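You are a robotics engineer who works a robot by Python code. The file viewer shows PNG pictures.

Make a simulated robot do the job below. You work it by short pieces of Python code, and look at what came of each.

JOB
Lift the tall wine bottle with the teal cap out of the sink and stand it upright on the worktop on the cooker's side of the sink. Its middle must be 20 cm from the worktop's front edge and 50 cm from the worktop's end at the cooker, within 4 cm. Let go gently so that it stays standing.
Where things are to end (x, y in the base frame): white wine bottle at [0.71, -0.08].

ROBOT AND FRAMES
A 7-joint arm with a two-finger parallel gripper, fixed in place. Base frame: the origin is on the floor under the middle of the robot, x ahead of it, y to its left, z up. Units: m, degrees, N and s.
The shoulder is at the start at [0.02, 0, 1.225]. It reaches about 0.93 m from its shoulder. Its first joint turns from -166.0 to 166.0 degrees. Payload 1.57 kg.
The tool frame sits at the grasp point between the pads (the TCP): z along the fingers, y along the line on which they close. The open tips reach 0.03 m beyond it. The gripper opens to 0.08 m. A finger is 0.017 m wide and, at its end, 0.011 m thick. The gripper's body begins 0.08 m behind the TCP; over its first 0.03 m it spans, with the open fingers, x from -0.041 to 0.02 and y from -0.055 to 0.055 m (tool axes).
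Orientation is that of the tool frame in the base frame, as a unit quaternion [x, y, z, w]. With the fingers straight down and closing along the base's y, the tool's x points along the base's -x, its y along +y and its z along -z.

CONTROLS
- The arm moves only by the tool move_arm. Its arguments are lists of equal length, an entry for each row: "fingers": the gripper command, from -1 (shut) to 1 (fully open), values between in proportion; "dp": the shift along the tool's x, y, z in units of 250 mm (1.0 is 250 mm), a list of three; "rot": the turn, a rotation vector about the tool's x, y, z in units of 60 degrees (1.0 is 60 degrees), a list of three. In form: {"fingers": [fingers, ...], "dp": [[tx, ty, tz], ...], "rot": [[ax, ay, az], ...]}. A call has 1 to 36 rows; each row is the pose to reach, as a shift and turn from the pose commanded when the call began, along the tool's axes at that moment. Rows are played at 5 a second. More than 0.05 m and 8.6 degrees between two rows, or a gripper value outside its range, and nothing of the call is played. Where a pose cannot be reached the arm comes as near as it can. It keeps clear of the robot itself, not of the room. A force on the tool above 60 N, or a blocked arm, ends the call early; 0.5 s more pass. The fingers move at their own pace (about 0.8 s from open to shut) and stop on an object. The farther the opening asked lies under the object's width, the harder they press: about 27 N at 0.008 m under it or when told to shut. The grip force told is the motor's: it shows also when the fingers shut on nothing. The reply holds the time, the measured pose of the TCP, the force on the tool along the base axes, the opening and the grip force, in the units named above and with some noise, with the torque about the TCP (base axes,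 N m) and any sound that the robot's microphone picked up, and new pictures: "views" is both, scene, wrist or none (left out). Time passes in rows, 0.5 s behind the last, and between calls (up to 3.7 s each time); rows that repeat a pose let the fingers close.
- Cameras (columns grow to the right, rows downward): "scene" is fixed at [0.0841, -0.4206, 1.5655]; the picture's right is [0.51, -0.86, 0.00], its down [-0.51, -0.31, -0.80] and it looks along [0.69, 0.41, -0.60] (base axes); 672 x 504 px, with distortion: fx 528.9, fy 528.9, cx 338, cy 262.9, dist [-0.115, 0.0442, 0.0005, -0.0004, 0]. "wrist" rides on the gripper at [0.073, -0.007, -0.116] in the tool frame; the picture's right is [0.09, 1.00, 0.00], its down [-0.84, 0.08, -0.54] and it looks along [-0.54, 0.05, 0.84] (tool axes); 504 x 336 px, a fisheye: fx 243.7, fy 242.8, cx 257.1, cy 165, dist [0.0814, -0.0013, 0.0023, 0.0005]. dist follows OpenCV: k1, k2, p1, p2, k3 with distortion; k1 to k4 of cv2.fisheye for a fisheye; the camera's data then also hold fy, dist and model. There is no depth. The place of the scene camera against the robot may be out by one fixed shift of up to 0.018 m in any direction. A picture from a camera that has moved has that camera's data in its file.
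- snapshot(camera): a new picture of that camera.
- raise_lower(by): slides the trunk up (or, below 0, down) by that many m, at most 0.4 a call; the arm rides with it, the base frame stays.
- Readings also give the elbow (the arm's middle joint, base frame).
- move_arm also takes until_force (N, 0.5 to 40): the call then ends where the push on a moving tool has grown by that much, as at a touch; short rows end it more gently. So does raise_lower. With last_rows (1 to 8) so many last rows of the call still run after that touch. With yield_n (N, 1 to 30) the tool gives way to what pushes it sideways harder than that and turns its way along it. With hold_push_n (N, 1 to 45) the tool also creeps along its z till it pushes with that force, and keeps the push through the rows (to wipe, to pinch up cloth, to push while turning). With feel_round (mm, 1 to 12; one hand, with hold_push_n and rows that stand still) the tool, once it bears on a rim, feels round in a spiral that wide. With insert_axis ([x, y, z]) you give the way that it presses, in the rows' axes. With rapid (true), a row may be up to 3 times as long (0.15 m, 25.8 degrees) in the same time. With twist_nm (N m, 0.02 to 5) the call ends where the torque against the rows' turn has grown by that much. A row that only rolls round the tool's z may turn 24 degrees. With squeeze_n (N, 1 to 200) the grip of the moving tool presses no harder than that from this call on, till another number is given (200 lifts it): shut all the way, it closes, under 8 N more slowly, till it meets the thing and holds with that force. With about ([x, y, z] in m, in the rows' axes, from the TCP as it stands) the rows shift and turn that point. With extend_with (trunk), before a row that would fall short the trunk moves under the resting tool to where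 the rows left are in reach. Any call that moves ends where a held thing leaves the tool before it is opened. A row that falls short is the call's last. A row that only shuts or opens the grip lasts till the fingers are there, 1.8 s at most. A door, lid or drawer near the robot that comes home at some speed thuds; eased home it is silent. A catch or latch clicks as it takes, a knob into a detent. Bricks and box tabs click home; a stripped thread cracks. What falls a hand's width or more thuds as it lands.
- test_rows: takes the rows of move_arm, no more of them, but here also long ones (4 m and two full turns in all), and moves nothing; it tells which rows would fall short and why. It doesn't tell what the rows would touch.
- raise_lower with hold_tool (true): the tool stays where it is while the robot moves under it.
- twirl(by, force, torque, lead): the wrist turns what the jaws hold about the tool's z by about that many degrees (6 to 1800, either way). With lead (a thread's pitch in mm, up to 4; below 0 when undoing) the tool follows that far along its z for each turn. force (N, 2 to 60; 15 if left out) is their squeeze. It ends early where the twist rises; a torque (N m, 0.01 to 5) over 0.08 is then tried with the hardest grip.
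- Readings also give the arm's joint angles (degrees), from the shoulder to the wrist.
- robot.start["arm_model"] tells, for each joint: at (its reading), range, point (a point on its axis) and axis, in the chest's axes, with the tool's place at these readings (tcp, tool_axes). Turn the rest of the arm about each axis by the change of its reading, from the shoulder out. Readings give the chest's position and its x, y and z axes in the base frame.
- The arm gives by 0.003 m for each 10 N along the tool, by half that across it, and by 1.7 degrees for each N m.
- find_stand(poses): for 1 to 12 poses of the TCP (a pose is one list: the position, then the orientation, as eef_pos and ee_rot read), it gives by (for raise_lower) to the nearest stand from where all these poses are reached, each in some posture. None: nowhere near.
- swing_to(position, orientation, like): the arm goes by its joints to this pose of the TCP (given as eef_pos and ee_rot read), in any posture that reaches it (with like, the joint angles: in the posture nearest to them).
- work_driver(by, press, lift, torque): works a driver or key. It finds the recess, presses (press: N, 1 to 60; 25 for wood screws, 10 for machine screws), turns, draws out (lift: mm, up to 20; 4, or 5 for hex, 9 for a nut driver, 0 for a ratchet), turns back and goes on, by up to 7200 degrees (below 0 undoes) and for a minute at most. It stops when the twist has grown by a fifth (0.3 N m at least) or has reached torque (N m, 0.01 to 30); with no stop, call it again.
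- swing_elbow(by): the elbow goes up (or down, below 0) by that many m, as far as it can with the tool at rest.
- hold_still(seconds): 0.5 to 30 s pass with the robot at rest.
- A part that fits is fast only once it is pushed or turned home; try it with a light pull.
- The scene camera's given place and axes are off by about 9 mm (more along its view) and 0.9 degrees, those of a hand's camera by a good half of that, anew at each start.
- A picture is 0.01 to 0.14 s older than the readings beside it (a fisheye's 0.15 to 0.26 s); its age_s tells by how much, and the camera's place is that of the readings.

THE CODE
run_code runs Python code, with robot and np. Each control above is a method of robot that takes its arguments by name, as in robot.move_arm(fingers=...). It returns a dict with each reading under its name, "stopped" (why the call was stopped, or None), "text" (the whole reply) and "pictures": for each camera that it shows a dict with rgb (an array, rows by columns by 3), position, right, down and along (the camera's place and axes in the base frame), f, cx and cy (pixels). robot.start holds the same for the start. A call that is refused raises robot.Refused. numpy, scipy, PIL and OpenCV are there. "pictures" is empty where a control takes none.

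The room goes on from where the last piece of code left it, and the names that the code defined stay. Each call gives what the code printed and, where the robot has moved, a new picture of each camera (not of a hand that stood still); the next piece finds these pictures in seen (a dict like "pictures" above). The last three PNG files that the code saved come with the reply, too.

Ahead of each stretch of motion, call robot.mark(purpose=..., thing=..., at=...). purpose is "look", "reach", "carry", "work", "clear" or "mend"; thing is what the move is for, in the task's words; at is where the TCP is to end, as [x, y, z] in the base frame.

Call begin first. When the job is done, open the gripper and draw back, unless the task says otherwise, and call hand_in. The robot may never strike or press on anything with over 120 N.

Request:
begin()

```text
The code runs in /workdir/runs/start0.
t: 0.0
eef_pos: [0.4376, 0.1602, 1.2819]
ee_rot: [0.0, 1.0, 0.001, 0.0]
contact_force: [0.2, 0.4, 0.9]
moment: [0.02, -0.01, 0.01]
grip_width: 0.0801
grasp_force: 0.1
joint angles: [-14.6, 12.5, 7.5, 93.7, -1.7, 73.9, 22.4]
elbow: [0.1251, 0.0286, 1.5702]
trunk travel left (down, up): [-0.405, 0.075]
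chest position: [0.0001, -0.0, 1.2237]
chest axes: [[1.0, -0.0002, 0.0], [0.0002, 1.0, 0.0], [0.0, 0.0, 1.0]]
at 0 s; pictures: scene, wrist
```

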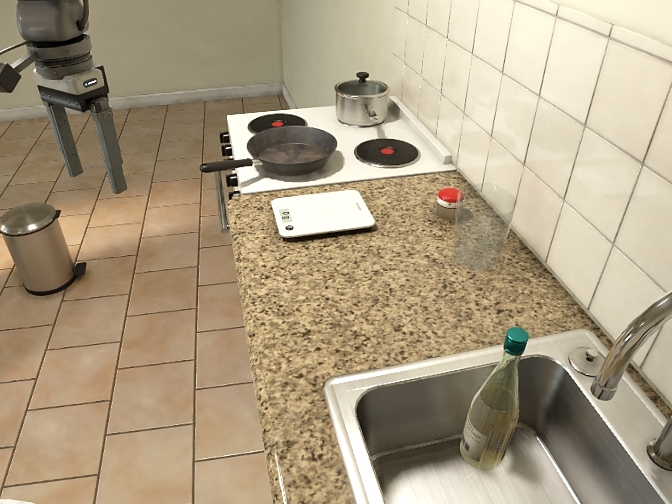

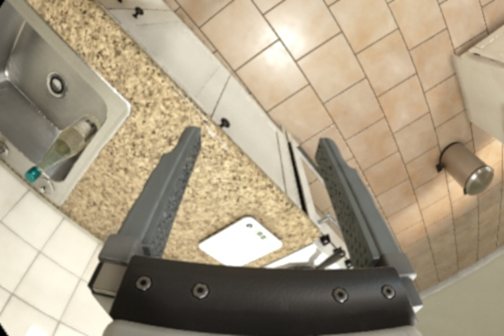

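```python
import numpy as np, cv2
from PIL import Image
s=robot.start
print(s.keys())
for k,v in s.items():
    if k!='pictures': print(k,v)
for n,p in s['pictures'].items():
    print(n,{k:v for k,v in p.items() if k!='rgb'})
    im=Image.fromarray(p['rgb']); im.resize((im.width*2,im.height*2),Image.LANCZOS).save(n+'0.png')
```

```text
dict_keys(['stopped', 'text', 't', 'eef_pos', 'ee_rot', 'contact_force', 'moment', 'grip_width', 'grasp_force', 'joint angles', 'elbow', 'trunk travel left (down, up)', 'chest position', 'chest axes', 'pictures', 'arm_model'])
stopped None
text t: 0.0
eef_pos: [0.4376, 0.1602, 1.2819]
ee_rot: [0.0, 1.0, 0.001, 0.0]
contact_force: [0.2, 0.4, 0.9]
moment: [0.02, -0.01, 0.01]
grip_width: 0.0801
grasp_force: 0.1
joint angles: [-14.6, 12.5, 7.5, 93.7, -1.7, 73.9, 22.4]
elbow: [0.1251, 0.0286, 1.5702]
trunk travel left (down, up): [-0.405, 0.075]
chest position: [0.0001, -0.0, 1.2237]
chest axes: [[1.0, -0.0002, 0.0], [0.0002, 1.0, 0.0], [0.0, 0.0, 1.0]]
t 0.0
eef_pos [0.4376, 0.1602, 1.2819]
ee_rot [0.0, 1.0, 0.001, 0.0]
contact_force [0.2, 0.4, 0.9]
moment [0.02, -0.01, 0.01]
grip_width 0.0801
grasp_force 0.1
joint angles [-14.6, 12.5, 7.5, 93.7, -1.7, 73.9, 22.4]
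elbow [0.1251, 0.0286, 1.5702]
trunk travel left (down, up) [-0.405, 0.075]
chest position [0.0001, -0.0, 1.2237]
chest axes [[1.0, -0.0002, 0.0], [0.0002, 1.0, 0.0], [0.0, 0.0, 1.0]]
arm_model {'at': [-14.63, 12.55, 7.51, 93.71, -1.7, 73.85, 22.45], 'range': [[-164.0, 164.0], [-84.0, 118.0], [-147.0, 147.0], [2.0, 147.0], [-164.0, 164.0], [-115.0, 115.0], [-172.0, 172.0]], 'point': [[0.02, 0.0, -0.14], [0.02, 0.0, 0.0], [0.0427, 0.0059, 0.1054], [0.1266, 0.0324, 0.344], [0.2324, 0.075, 0.3466], [0.4376, 0.1598, 0.2823], [0.4376, 0.1598, 0.2123]], 'axis': [[0.0, 0.0, -1.0], [-0.2526, 0.9676, 0.0], [0.2102, 0.0549, 0.9761], [-0.3738, 0.9271, 0.0284], [0.8879, 0.3665, -0.2781], [-0.3816, 0.9243, -0.0001], [0.0, -0.0001, -1.0]], 'slides': [False, False, False, False, False, False, False], 'tcp': [0.4376, 0.1597, 0.0573], 'tool_axes': [[-1.0, 0.0002, 0.0], [0.0002, 1.0, -0.0001], [0.0, -0.0001, -1.0]]}
scene {'position': array([ 0.0841, -0.4206,  1.5655]), 'right': array([ 0.5125, -0.8587,  0.    ]), 'down': array([-0.5131, -0.3063, -0.8018]), 'along': array([ 0.6885,  0.411 , -0.5976]), 'f': 528.9, 'cx': 338.0, 'cy': 262.9, 'fy': 528.9, 'dist': array([-0.115 ,  0.0442,  0.0005, -0.0004,  0.    ]), 'model': 'radial', 'age_s': 0.054}
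wrist {'position': array([0.3632, 0.153 , 1.3984]), 'right': array([-9.020e-02,  9.959e-01, -3.000e-04]), 'down': array([0.8373, 0.076 , 0.5414]), 'along': array([ 0.5393,  0.0486, -0.8408]), 'f': 243.7, 'cx': 257.1, 'cy': 165.0, 'fy': 242.8, 'dist': array([ 0.0814, -0.0013,  0.0023,  0.0005]), 'model': 'fisheye', 'age_s': 0.172}
at 0 s; pictures: scene0.png, wrist0.png
```

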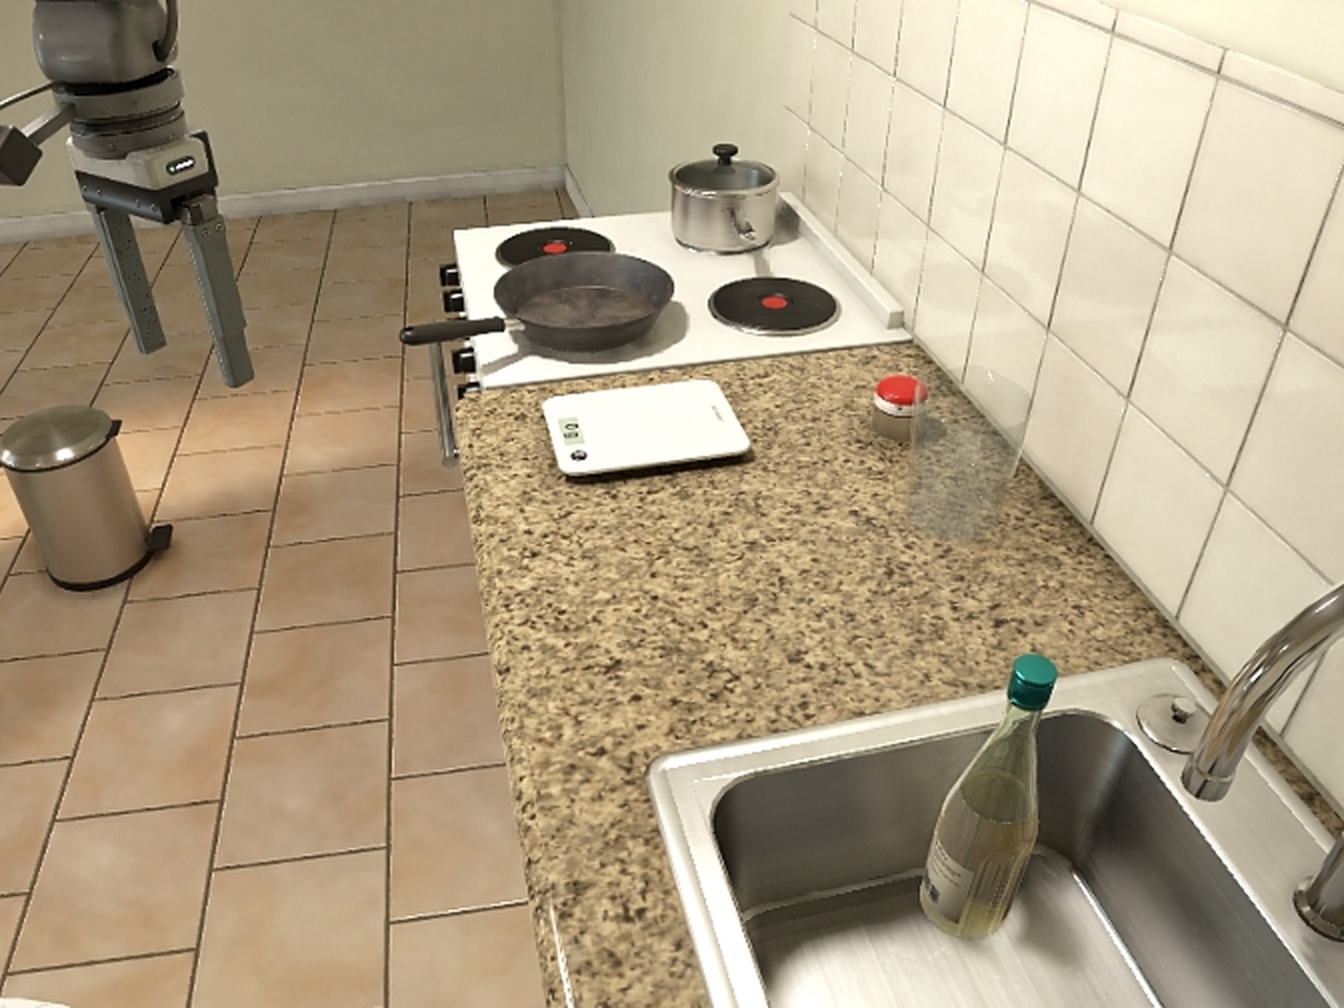

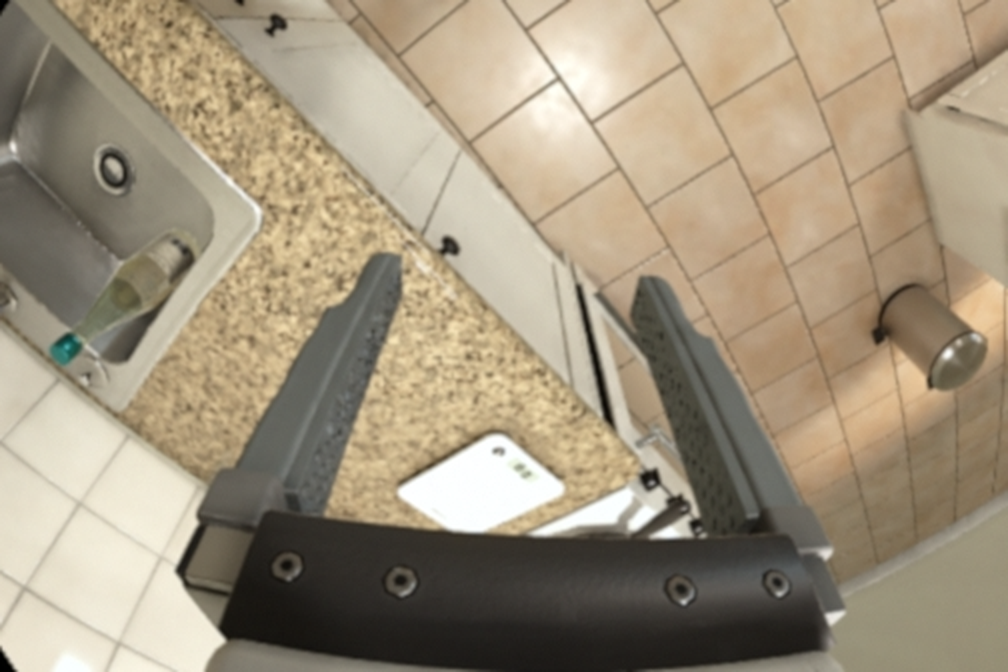

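```python
from scipy.spatial.transform import Rotation as R
np.set_printoptions(precision=4,suppress=True)
def K(p): return np.array([[p['f'],0,p['cx']],[0,p.get('fy',p['f']),p['cy']],[0,0,1.]])
def ray(p,u,v):
    pt=np.array([[[u,v]]],float)
    if p['model']=='fisheye': x,y=cv2.fisheye.undistortPoints(pt,K(p),np.array(p['dist'],float))[0,0]
    else: x,y=cv2.undistortPoints(pt,K(p),np.array(p['dist'],float))[0,0]
    d=x*np.array(p['right'])+y*np.array(p['down'])+np.array(p['along'])
    return np.array(p['position']),d/np.linalg.norm(d)
def proj(p,X):
    X=np.atleast_2d(X)-p['position']; c=np.stack([X@p['right'],X@p['down'],X@p['along']],1)
    if p['model']=='fisheye': return cv2.fisheye.projectPoints(c[:,None],np.zeros(3),np.zeros(3),K(p),np.array(p['dist'],float))[0][:,0]
    return cv2.projectPoints(c,np.zeros(3),np.zeros(3),K(p),np.array(p['dist'],float))[0][:,0]
def tri(*rs):
    A=np.zeros((3,3));b=np.zeros(3)
    for o,d in rs:
        M=np.eye(3)-np.outer(d,d);A+=M;b+=M@o
    X=np.linalg.solve(A,b)
    return X,[float(np.linalg.norm(np.cross(X-o,d))) for o,d in rs]
def onz(p,u,v,z):
    o,d=ray(p,u,v);return o+d*(z-o[2])/d[2]
def crop(p,box,k,name):
    im=Image.fromarray(p['rgb']).crop(box); im.resize((im.width*k,im.height*k),Image.BICUBIC).save(name)
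S0=s['pictures']['scene'];W0=s['pictures']['wrist']
for n,a,b in [('cap',(516.5,338),(32.5,174)),('sinkcorner',(324.5,381),(131,106)),('sinkback',(587,330),(59,206)),('scale near front',(282,237),(249,216)),('scale near back',(375,224),(198.5,246)),('scale far front',(272,200),(282.5,244)),('btn',(289.5,227.5),(249,225.5)),('plug',(591,354),(42,190)),('bottom',(482,452),(89,124))]:
    print(n,*tri(ray(S0,*a),ray(W0,*b)))
crop(S0,(430,300,672,500),5,'a.png');crop(W0,(0,80,150,230),7,'b.png')
```

```text
cap [ 0.6807 -0.3655  1.0243] [0.002080973612565187, 0.0020809736125651816]
sinkcorner [ 0.5502 -0.1137  0.9111] [0.004564676751535944, 0.004564676751535936]
sinkback [ 0.8977 -0.462   0.91  ] [0.0009787160309733098, 0.0009787160309737998]
scale near front [0.8388 0.1732 0.923 ] [0.0027136951645066703, 0.0027136951645067033]
scale near back [0.9908 0.0244 0.922 ] [0.0023109139275995488, 0.0023109139275995986]
scale far front [0.9499 0.283  0.9265] [0.004223419792034983, 0.00422341979203478]
btn [0.8711 0.1756 0.9286] [0.002885771913977753, 0.002885771913977895]
plug [ 0.8132 -0.4774  0.9328] [0.0012883496868358788, 0.0012883496868359226]
bottom [ 0.672  -0.3656  0.75  ] [0.0012262857672848432, 0.0012262857672849605]
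at 0 s; pictures: a.png, b.png
```

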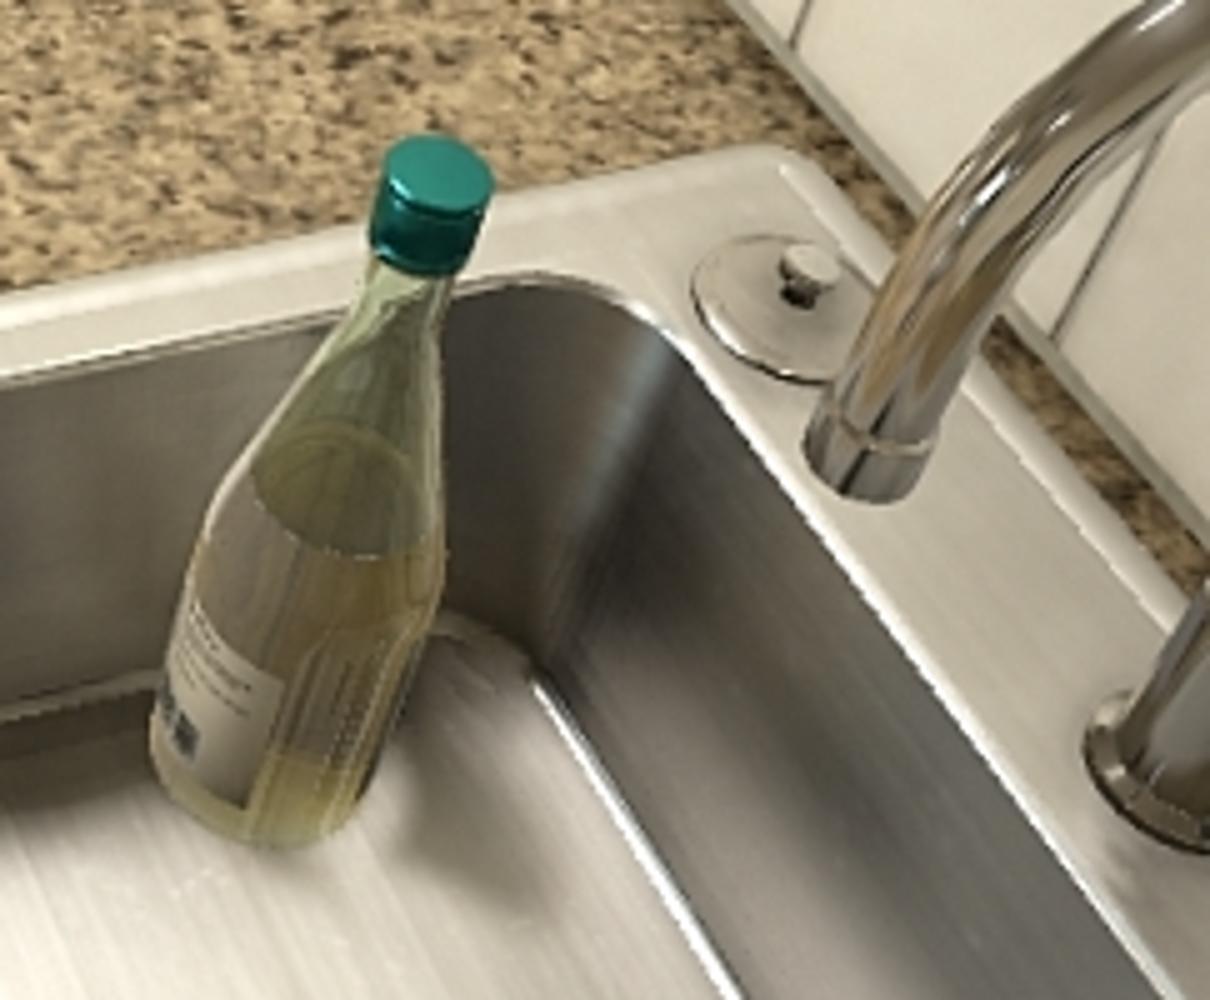

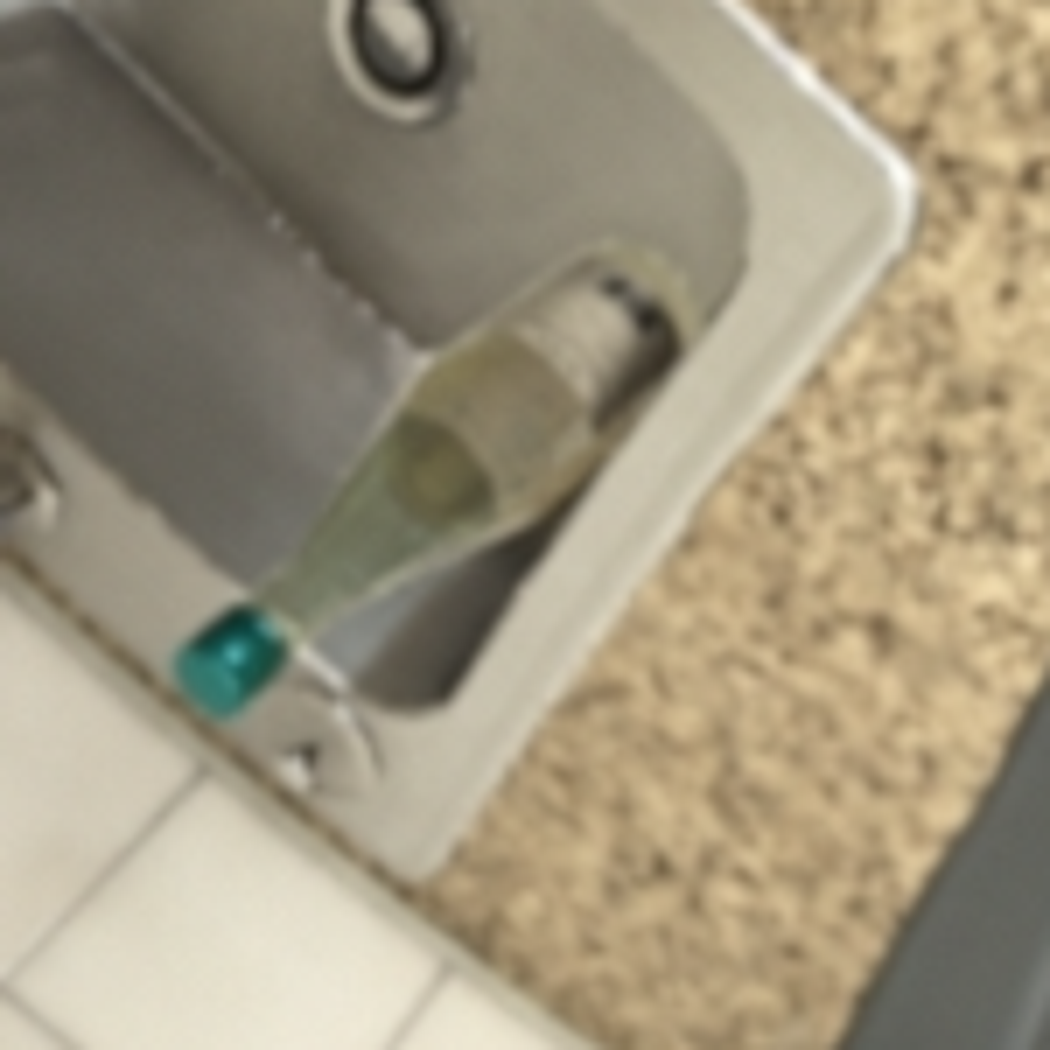

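```python
top,e=tri(ray(S0,430+440/5-.5,300+174/5-.5),ray(W0,208/7-.5,80+682/7-.5));print('top',top,e)
def rz(p,u,v,c):
    o,d=ray(p,u,v); t=((c[:2]-o[:2])@d[:2])/(d[:2]@d[:2]); X=o+t*d
    n=np.array([d[1],-d[0]]);n/=np.linalg.norm(n)
    return round(float((X[:2]-c[:2])@n),4),round(float(X[2]),4)
for a in [(385,165),(370,235),(372,262),(358,300),(320,355),(265,425),(218,490),(190,570),(165,660),(150,730),(496,185),(470,255),(453,280),(443,330),(443,420),(446,520),(440,600),(400,710),(360,805)]:
    print(a,rz(S0,430+a[0]/5-.5,300+a[1]/5-.5,top))
for z in (0.72,0.73,0.74,0.75): print('near bottom',onz(S0,430+250/5-.5,300+848/5-.5,z))
print('tapbase',onz(S0,668,453,0.912))
for z in (1.0,1.05,1.1,1.15): print('spout',onz(S0,603,392,z))
fe=[onz(S0,*a,0.903) for a in [(230,200),(243,290),(262,395),(279,495)]];print(np.array(fe))
ce=[onz(S0,*a,0.903) for a in [(240,195),(350,182.5),(456,170.5)]];print(np.array(ce))
T=np.array([.71,-.08,.903])
def dl(P,a,b): u=(b-a)/np.linalg.norm(b-a); return np.linalg.norm(np.cross(P-a,u))
print(dl(T,fe[0],fe[-1]),dl(T,ce[0],ce[-1]),proj(S0,T))
print('glass',onz(S0,476,255,.903))
```

```text
top [ 0.6796 -0.3658  1.0352] [0.0002170806478875253, 0.00021708064788780355]
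(385, 165) (-0.0154, 1.0331)
(370, 235) (-0.0143, 1.0047)
(372, 262) (-0.0117, 0.9943)
(358, 300) (-0.0127, 0.9775)
(320, 355) (-0.0192, 0.9501)
(265, 425) (-0.0299, 0.913)
(218, 490) (-0.0392, 0.8771)
(190, 570) (-0.0417, 0.8339)
(165, 660) (-0.0424, 0.7826)
(150, 730) (-0.0415, 0.7406)
(496, 185) (0.0157, 1.0379)
(470, 255) (0.0146, 1.0088)
(453, 280) (0.012, 0.997)
(443, 330) (0.0135, 0.9761)
(443, 420) (0.0215, 0.9395)
(446, 520) (0.0317, 0.8974)
(440, 600) (0.038, 0.8605)
(400, 710) (0.0376, 0.7994)
(360, 805) (0.0356, 0.7405)
near bottom [ 0.659  -0.3717  0.72  ]
near bottom [ 0.6522 -0.3723  0.73  ]
near bottom [ 0.6454 -0.3729  0.74  ]
near bottom [ 0.6386 -0.3734  0.75  ]
tapbase [ 0.687  -0.6165  0.912 ]
spout [ 0.6671 -0.4995  1.    ]
spout [ 0.6156 -0.4925  1.05  ]
spout [ 0.564  -0.4855  1.1   ]
spout [ 0.5125 -0.4786  1.15  ]
[[ 0.9355  0.4037  0.903 ]
 [ 0.6749  0.1498  0.903 ]
 [ 0.4858 -0.0409  0.903 ]
 [ 0.3608 -0.1635  0.903 ]]
[[ 0.9682  0.3982  0.903 ]
 [ 1.1689  0.1901  0.903 ]
 [ 1.3832 -0.0261  0.903 ]]
0.18583412286129258 0.518904893191261 [[353.4576 320.6559]]
glass [ 1.0245 -0.2059  0.903 ]
at 0 s; pictures: none, as the robot has not moved
```

```python
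from scipy.spatial.transform import Slerp
Rdown=R.from_quat([0,1,0,0])
def ori(az,tilt): return R.from_euler('z',az,degrees=True)*R.from_euler('y',-tilt,degrees=True)*Rdown
cmd=[np.array(s['eef_pos']),R.from_quat(s['ee_rot'])]
def rows(poses,f):
    p0,r0=cmd
    f=[f]*len(poses) if np.isscalar(f) else list(f)
    return dict(fingers=[float(x) for x in f],dp=[(r0.inv().apply(p-p0)/.25).tolist() for p,r in poses],rot=[((r0.inv()*r).as_rotvec(degrees=True)/60).tolist() for p,r in poses])
def ease(t): return t*t*(3-2*t)
def line(p1,r1,n,a=None):
    p0,r0=a or cmd; sl=Slerp([0,1],R.concatenate([r0,r1]))
    return [(p0+(p1-p0)*ease(i/n),sl(ease(i/n))) for i in range(1,n+1)]
def go(poses,f,**k):
    r=robot.move_arm(**rows(poses,f),**k); print(r['text'])
    cmd[:]=poses[-1] if not r['stopped'] else [np.array(r['eef_pos']),R.from_quat(r['ee_rot'])]
    return r
Rg=ori(-30,35); G=np.array([.6796,-.3658,1.018]); pre=G-0.10*Rg.apply([0,0,1])
Rp=ori(-8,35)
print(robot.test_rows(**rows(line(pre,Rg,18)+[(G,Rg),(G+[0,0,.21],Rg),(np.array([.71,-.08,1.22]),Rp),(np.array([.71,-.08,1.17]),Rp)],1))['text'])
```

```text
every row is in reach
at 0 s; pictures: scene, wrist
```

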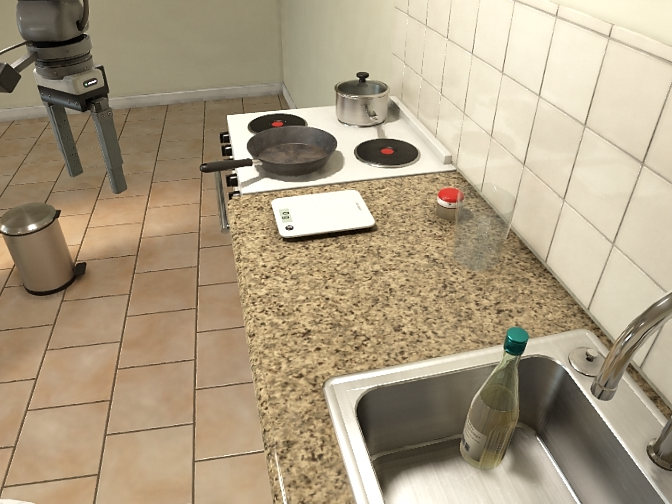

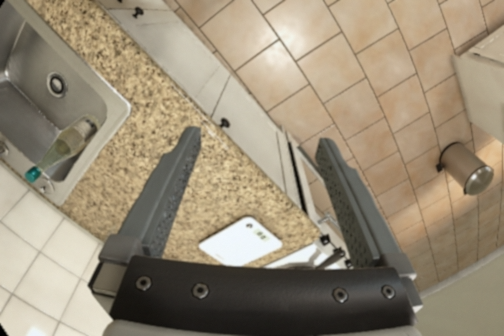

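```python
print(Rg.as_matrix(),pre)
robot.mark(purpose="reach",thing="wine bottle with the teal cap",at=G.tolist())
r=go(line(pre,Rg,19),1)
```

```text
[[-0.7094  0.5     0.4967]
 [ 0.4096  0.866  -0.2868]
 [-0.5736 -0.     -0.8192]] [ 0.6299 -0.3371  1.0999]
t: 4.3
eef_pos: [0.6288, -0.3391, 1.1012]
ee_rot: [0.245, 0.921, -0.079, 0.292]
contact_force: [0.1, -1.0, 0.0]
moment: [0.0, 0.0, 0.01]
grip_width: 0.0801
grasp_force: 0.1
joint angles: [26.5, 44.0, -3.6, 82.7, 4.6, 18.4, -2.3]
elbow: [0.2621, -0.1268, 1.4604]
joints allow a turn about the tool's z of: [220.0, -220.0]
trunk travel left (down, up): [-0.405, 0.075]
chest position: [0.0002, -0.0001, 1.2237]
chest axes: [[1.0, 0.0, -0.0001], [0.0, 1.0, 0.0001], [0.0001, -0.0001, 1.0]]
at 4 s; pictures: scene, wrist
```

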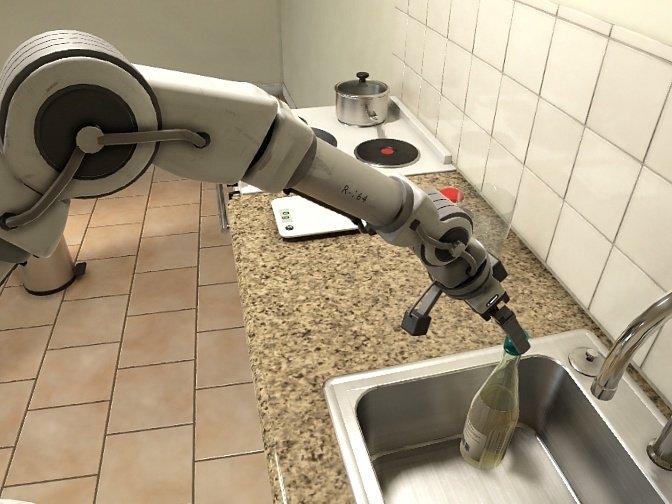

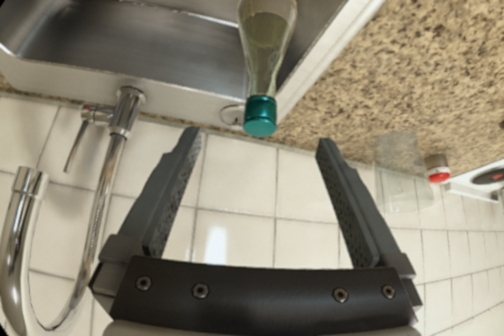

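```python
W1=seen['wrist'];S1=seen['scene']
print(proj(W1,[top,top-[0,0,.028]]))
crop(W1,(170,40,350,170),6,'a.png');crop(S1,(440,270,580,390),7,'b.png')
a=(260,127.5)
print(tri(ray(S0,517.5,334.3),ray(W0,29.2,176.9),ray(W1,*a)))
print(tri(ray(W0,29.2,176.9),ray(W1,*a)))
P=np.array(r['eef_pos']);Q=R.from_quat(r['ee_rot'])
tips=P+Q.apply([[0,.04,.03],[0,-.04,.03],[0,.051,.03],[0,-.051,.03]])
print(proj(W1,tips),proj(S1,tips))
tips0=np.array(s['eef_pos'])+Rdown.apply([[0,.04,.03],[0,-.051,.03]]);print(proj(S0,tips0))
print('spout',tri(ray(S0,603,392),ray(W1,32,172)))
```

```text
[[259.3181 119.4138]
 [260.7856  94.7615]]
(array([ 0.6796, -0.3654,  1.0383]), [0.0021819805888226465, 0.0027478707767960124, 0.0046417045007931335])
(array([ 0.6787, -0.3636,  1.0405]), [0.003596400700456115, 0.0035964007004561003])
[[315.9977 144.1382]
 [198.2913 134.758 ]
 [331.1354 145.5683]
 [182.3981 133.7272]] [[483.7904 306.8615]
 [524.6854 341.9552]
 [478.5866 302.4089]
 [530.7585 347.1815]]
[[ 74.6634 173.1373]
 [119.3538 189.32  ]]
spout (array([ 0.5571, -0.4841,  1.1129]), [0.004419413490238377, 0.0044194134902382776])
at 4 s; pictures: a.png, b.png
```

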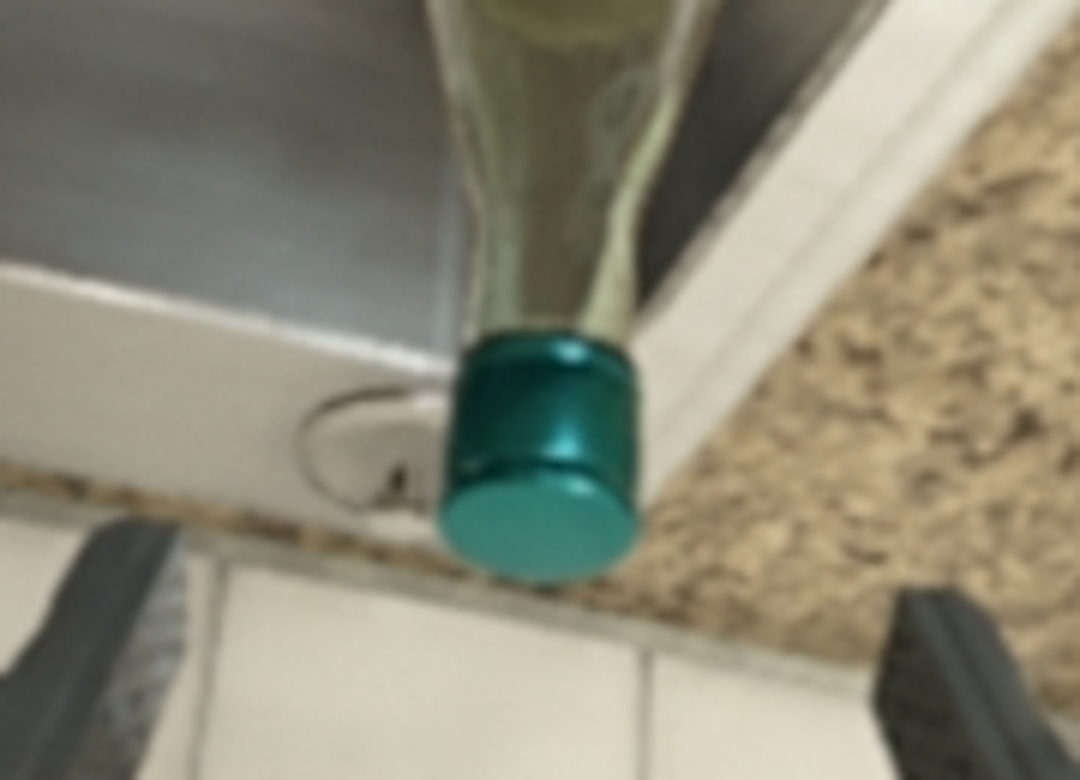

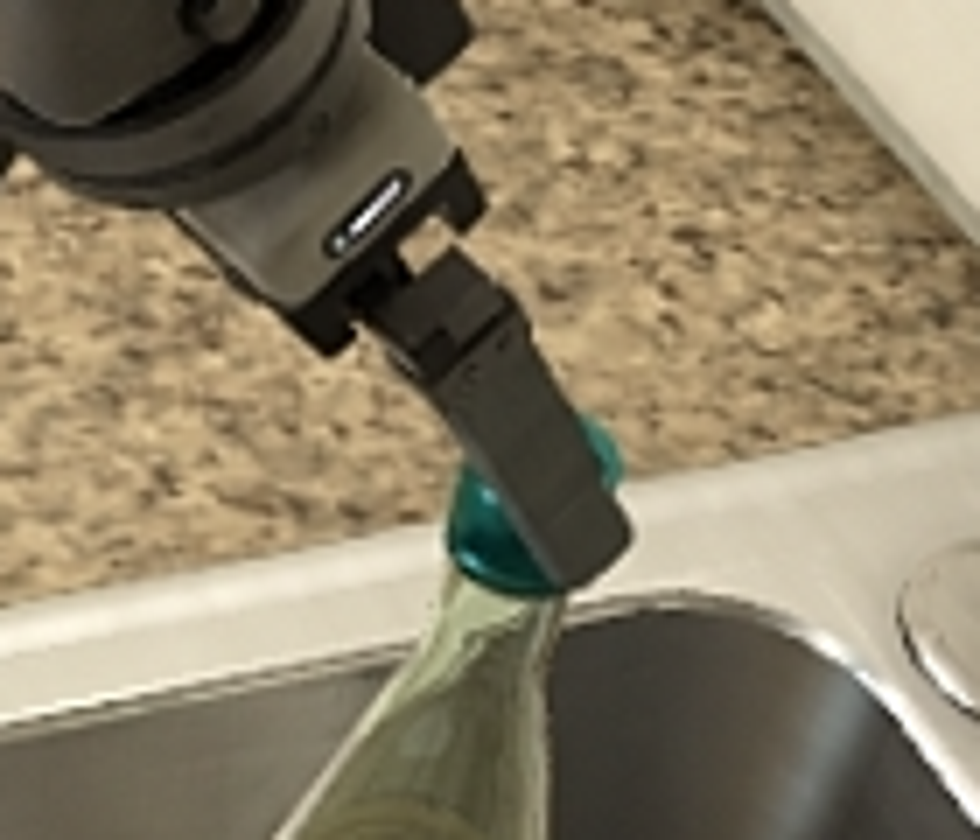

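```python
G=np.array([.6795,-.366,1.021])
robot.mark(purpose="reach",thing="wine bottle with the teal cap",at=G.tolist())
r=go(line(G,Rg,7),1)
```

```text
t: 6.2
eef_pos: [0.6786, -0.3664, 1.0227]
ee_rot: [0.245, 0.921, -0.079, 0.292]
contact_force: [0.0, -0.2, 0.1]
moment: [-0.02, -0.01, -0.03]
grip_width: 0.0801
grasp_force: 0.0
joint angles: [27.1, 59.9, -3.3, 65.7, 4.8, 19.4, -2.0]
elbow: [0.3086, -0.1514, 1.377]
joints allow a turn about the tool's z of: [210.0, -210.0]
trunk travel left (down, up): [-0.405, 0.075]
chest position: [0.0001, -0.0, 1.2237]
chest axes: [[1.0, 0.0, 0.0], [0.0, 1.0, 0.0], [0.0, 0.0, 1.0]]
at 6 s; pictures: scene, wrist
```

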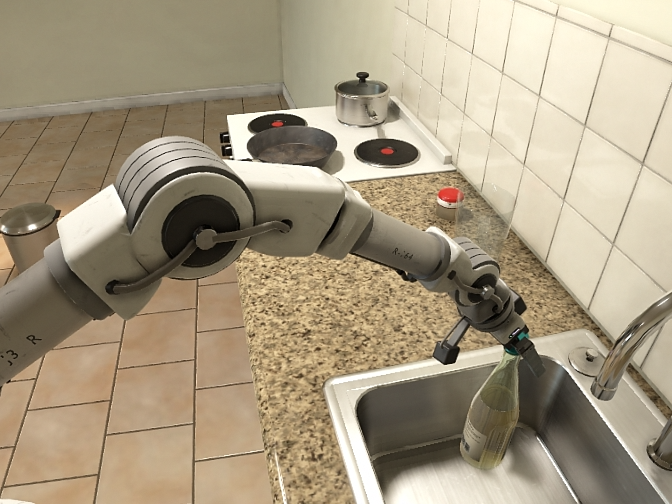

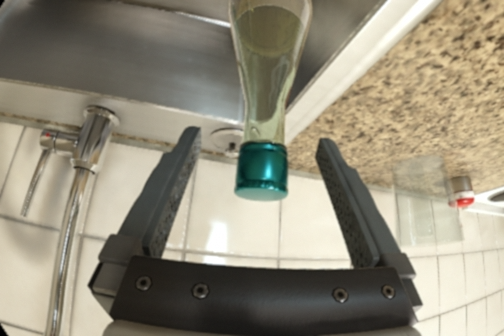

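```python
W2=seen['wrist']
crop(W2,(180,100,340,220),6,'a.png')
P=np.array(r['eef_pos']);Q=R.from_quat(r['ee_rot'])
X,e=tri(ray(W1,259.5,127.3),ray(W2,261,192.5));print(X,e,Q.inv().apply(X-P))
X,e=tri(ray(W0,29.2,176.9),ray(W1,259.5,127.3),ray(W2,261,192.5));print(X,e,Q.inv().apply(X-P))
print(proj(W2,P))
for W,a,b in[(W1,(243,126),(276,128)),(W2,(234.5,190),(288,193))]:
    o,d1=ray(W,*a);o,d2=ray(W,*b);h=np.arccos(d1@d2)/2;m=(d1+d2)/np.linalg.norm(d1+d2)
    for rad in(.0145,.015,.0155):print(rad,o+m*rad/np.sin(h))
```

```text
[ 0.6941 -0.3716  1.034 ] [0.0007565992077476568, 0.0007565992077478466] [-0.0196  0.0031  0.0001]
[ 0.6796 -0.3644  1.0392] [0.003199855097295395, 0.0039317756053753004, 0.000879057621615045] [-0.0094  0.0022 -0.0136]
[[257.5509 165.2875]]
0.0145 [ 0.6805 -0.3656  1.0426]
0.015 [ 0.6861 -0.3685  1.0388]
0.0155 [ 0.6918 -0.3714  1.0349]
0.0145 [ 0.6803 -0.3641  1.0378]
0.015 [ 0.6843 -0.366   1.0366]
0.0155 [ 0.6882 -0.3679  1.0353]
at 6 s; pictures: a.png
```

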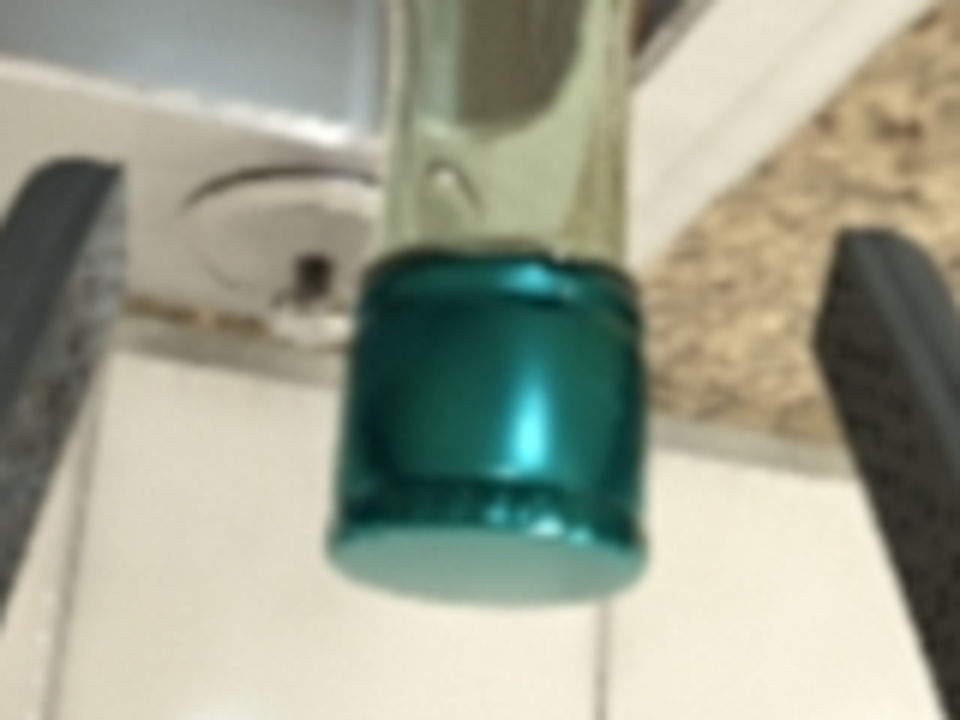

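```python
r=go([(G,Rg)]*5,[0.4,0,-0.4,-1,-1])
```

```text
t: 8.2
eef_pos: [0.6799, -0.3665, 1.0216]
ee_rot: [0.246, 0.921, -0.079, 0.292]
contact_force: [-0.3, 0.8, -0.8]
mean force: [0.17, 0.17, 0.06]
moment: [-0.01, 0.02, -0.01]
grip_width: 0.032
grasp_force: 26.4
joint angles: [27.0, 59.9, -3.5, 65.7, 4.8, 19.4, -1.8]
elbow: [0.3104, -0.1498, 1.3753]
joints allow a turn about the tool's z of: [210.0, -210.0]
trunk travel left (down, up): [-0.405, 0.075]
chest position: [0.0001, 0.0001, 1.2237]
chest axes: [[1.0, 0.0, 0.0], [0.0, 1.0, -0.0001], [0.0, 0.0001, 1.0]]
at 8 s; pictures: scene, wrist
```

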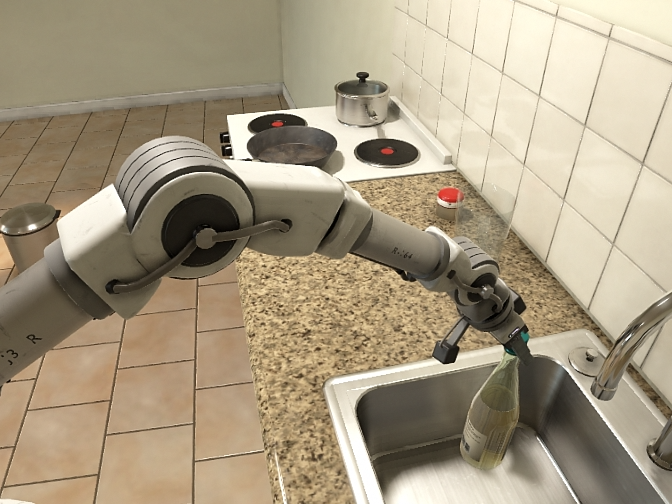

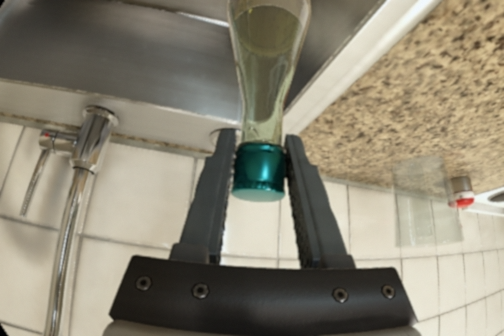

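```python
W3=seen['wrist'];S3=seen['scene']
P=np.array(r['eef_pos']);Q=R.from_quat(r['ee_rot'])
from PIL import ImageDraw
box=(190,105,330,235);k=7
im=Image.fromarray(W3['rgb']).crop(box);im=im.resize((im.width*k,im.height*k),Image.BICUBIC);im.save('a.png');d=ImageDraw.Draw(im)
def dr(X,c):
    uv=(proj(W3,X)-box[:2]+.5)*k; d.line([tuple(x) for x in uv],fill=c)
for y in(-.016,.016): dr(P+Q.apply([[.0085,y,-.03],[.0085,y,.03],[-.0085,y,.03],[-.0085,y,-.03]]),'red')
im.save('b.png')
o,d1=ray(W3,232.3,191);o,d2=ray(W3,285.5,194.5);h=np.arccos(d1@d2)/2;m=(d1+d2)/np.linalg.norm(d1+d2)
for rad in(.015,.016,.0165,.017):X=o+m*rad/np.sin(h);print(rad,X,Q.inv().apply(X-P),Q.inv().apply(X-[0,0,.028]-P))
crop(S3,(430,300,600,490),5,'c.png')
```

```text
0.015 [ 0.6853 -0.3674  1.0371] [-0.0132  0.0019 -0.0097] [0.003  0.0019 0.0132]
0.016 [ 0.6933 -0.3713  1.0347] [-0.019   0.0025 -0.0026] [-0.0029  0.0025  0.0203]
0.0165 [ 0.6973 -0.3733  1.0334] [-0.0219  0.0028  0.001 ] [-0.0058  0.0028  0.0238]
0.017 [ 0.7013 -0.3752  1.0322] [-0.0248  0.0031  0.0045] [-0.0087  0.0031  0.0274]
at 8 s; pictures: a.png, b.png, c.png
```

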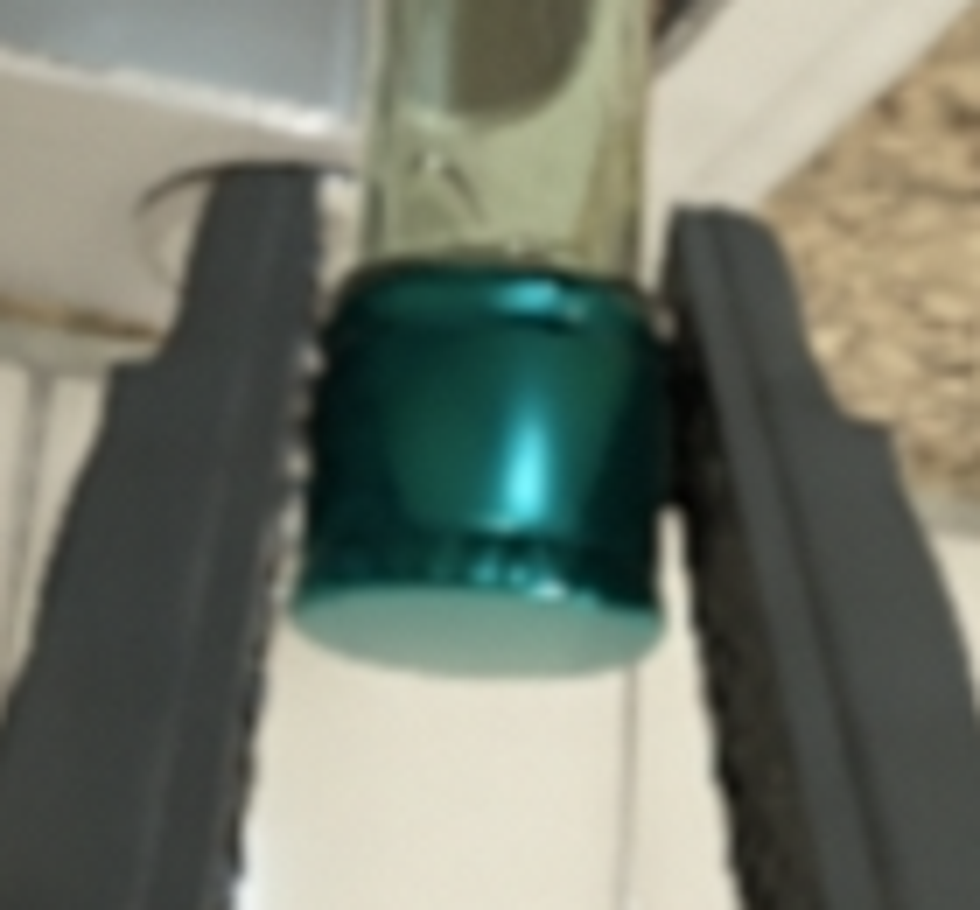

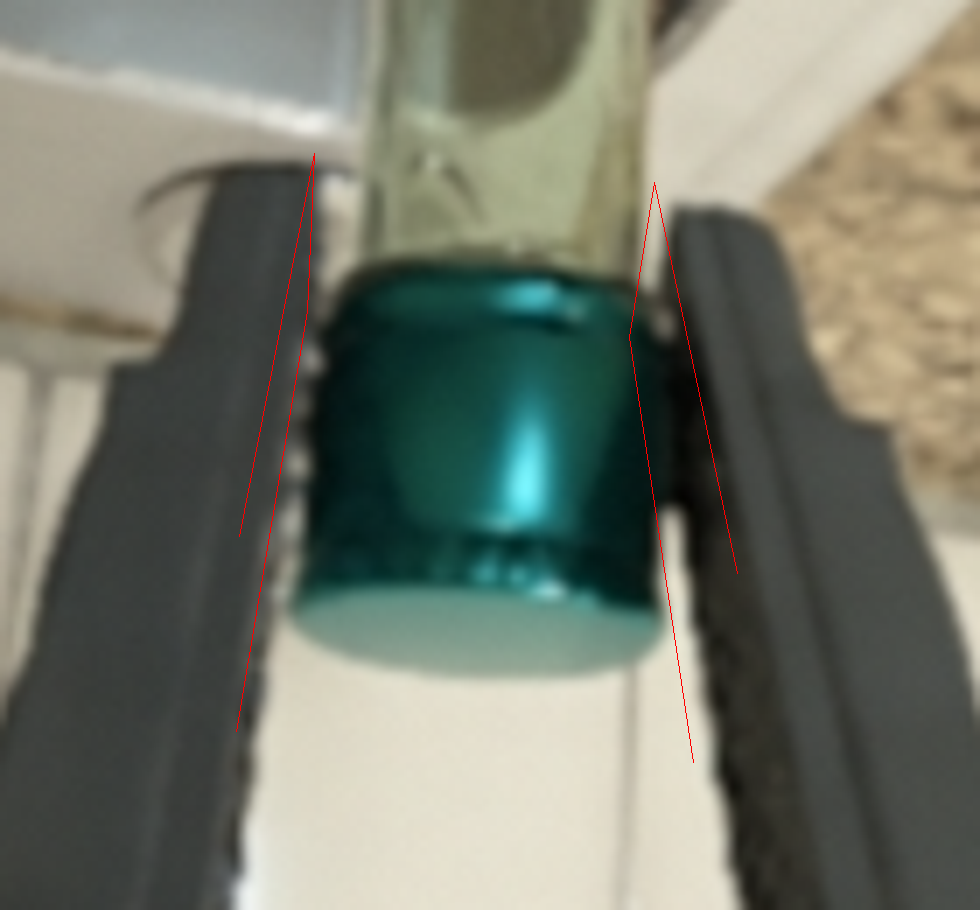

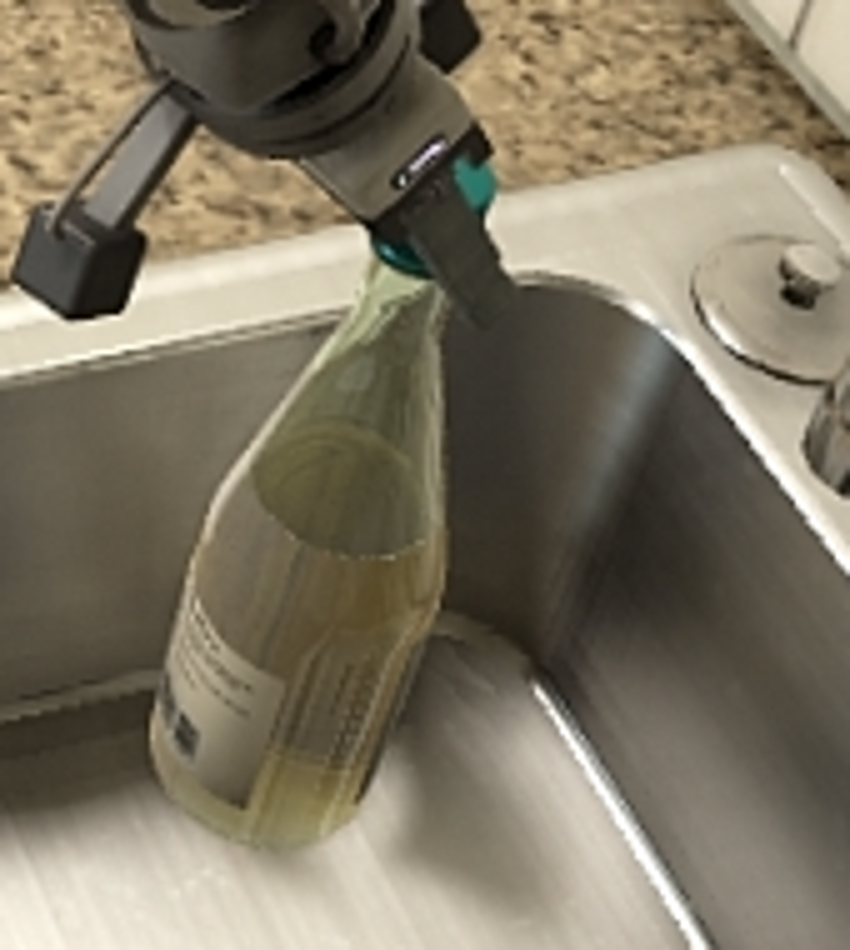

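```python
robot.mark(purpose="carry",thing="wine bottle with the teal cap",at=[0.705,-0.08,1.19])
r=go(line(G+[0,0,.03],Rg,4),-1)
```

```text
t: 10.2
eef_pos: [0.6765, -0.3664, 1.053]
ee_rot: [0.247, 0.922, -0.078, 0.29]
contact_force: [-0.1, -0.1, -12.1]
moment: [0.02, 0.1, 0.0]
grip_width: 0.0321
grasp_force: 27.2
joint angles: [27.0, 56.9, -3.6, 65.9, 4.7, 22.3, -1.9]
elbow: [0.3054, -0.1478, 1.3931]
joints allow a turn about the tool's z of: [210.0, -210.0]
trunk travel left (down, up): [-0.405, 0.075]
chest position: [0.0006, -0.0001, 1.2251]
chest axes: [[1.0, 0.0, -0.0008], [0.0, 1.0, 0.0005], [0.0008, -0.0005, 1.0]]
at 10 s; pictures: scene, wrist
```

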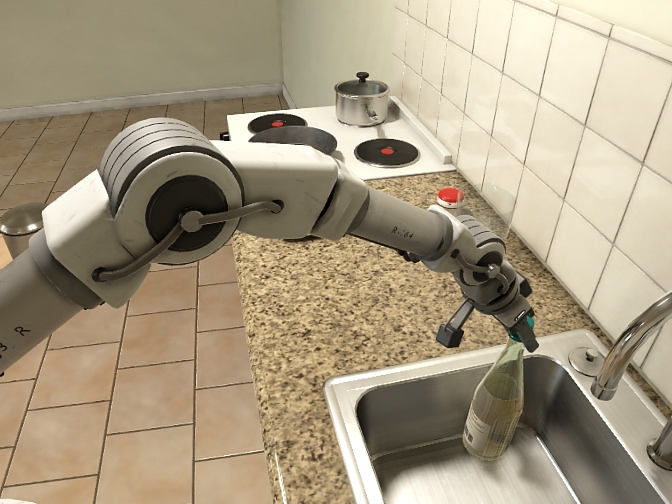

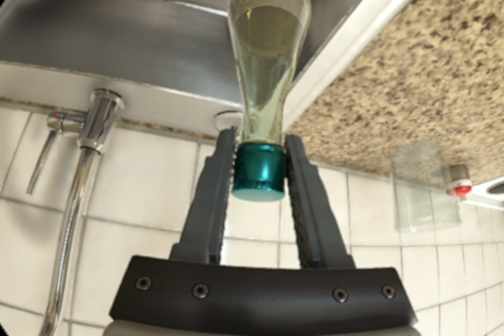

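```python
p0=cmd[0].copy();E=np.array([.704,-.079,1.222]);H=1.262
u=np.r_[(E-p0)[:2],0];L=np.linalg.norm(u);u/=L
def bez(a,b,c,n=40): t=np.linspace(0,1,n)[:,None];return (1-t)**2*a+2*t*(1-t)*b+t*t*c
c1=np.r_[p0[:2],H];c2=np.r_[E[:2],H]
pts=np.vstack([p0,bez(np.r_[p0[:2],1.195],c1,c1+u*.08),bez(c2-u*.07,c2,E)])
sl=np.r_[0,np.cumsum(np.linalg.norm(np.diff(pts,axis=0),axis=1))]
n=26;poses=[]
for i in range(1,n+1):
    a=ease(i/n)*sl[-1];p=np.array([np.interp(a,sl,pts[:,j]) for j in range(3)])
    poses.append((p,ori(-30+22*((p-p0)@u)/L,35)))
robot.mark(purpose="carry",thing="wine bottle with the teal cap",at=[0.704,-0.079,1.187])
r=go(poses,-1)
```

```text
t: 15.7
eef_pos: [0.7044, -0.0803, 1.222]
ee_rot: [0.07, 0.952, -0.021, 0.298]
contact_force: [0.1, 0.9, -12.8]
moment: [-0.04, 0.04, 0.01]
grip_width: 0.0315
grasp_force: 27.1
joint angles: [5.9, 34.6, -0.8, 77.1, -1.2, 33.6, 2.7]
elbow: [0.2494, -0.0235, 1.4996]
joints allow a turn about the tool's z of: [200.0, -210.0]
trunk travel left (down, up): [-0.405, 0.075]
chest position: [0.0007, 0.0002, 1.2251]
chest axes: [[1.0, 0.0, -0.0009], [0.0, 1.0, 0.0001], [0.0009, -0.0001, 1.0]]
at 16 s; pictures: scene, wrist
```

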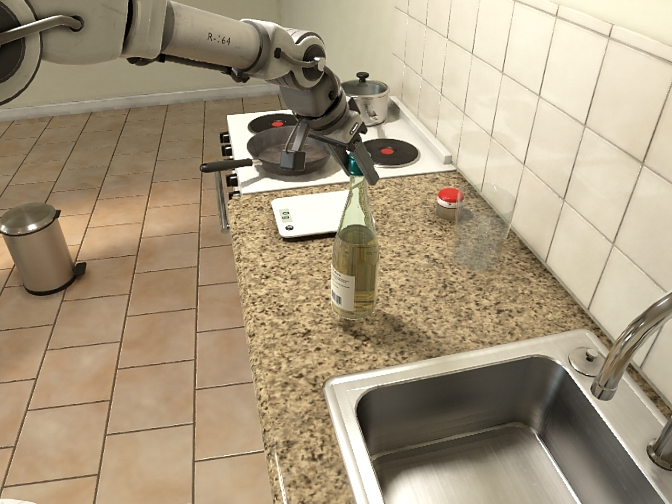

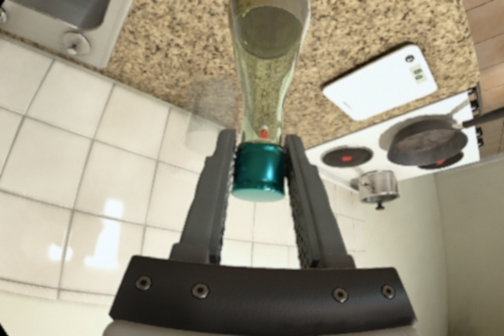

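```python
p0,r0=cmd
dz=np.cumsum([.005]*4+[.002]*18)
r=go([(p0-[0,0,z],r0) for z in dz],-1,until_force=6)
```

```text
t: 18.6
eef_pos: [0.703, -0.0799, 1.1928]
ee_rot: [0.069, 0.951, -0.022, 0.299]
contact_force: [0.3, 0.0, -7.4]
moment: [-0.04, 0.0, 0.04]
grip_width: 0.0315
grasp_force: 26.4
joint angles: [5.5, 35.9, -1.0, 80.3, -1.4, 29.0, 3.1]
elbow: [0.2575, -0.0212, 1.4945]
joints allow a turn about the tool's z of: [210.0, -210.0]
trunk travel left (down, up): [-0.405, 0.075]
chest position: [0.0004, 0.0003, 1.225]
chest axes: [[1.0, 0.0, -0.0006], [0.0, 1.0, 0.0], [0.0006, 0.0, 1.0]]
stopped in row 12: the force on the tool changed by as much as was asked; the commanded pose now lies on the row's line, as far along as the tool got
at 19 s; pictures: scene, wrist
```

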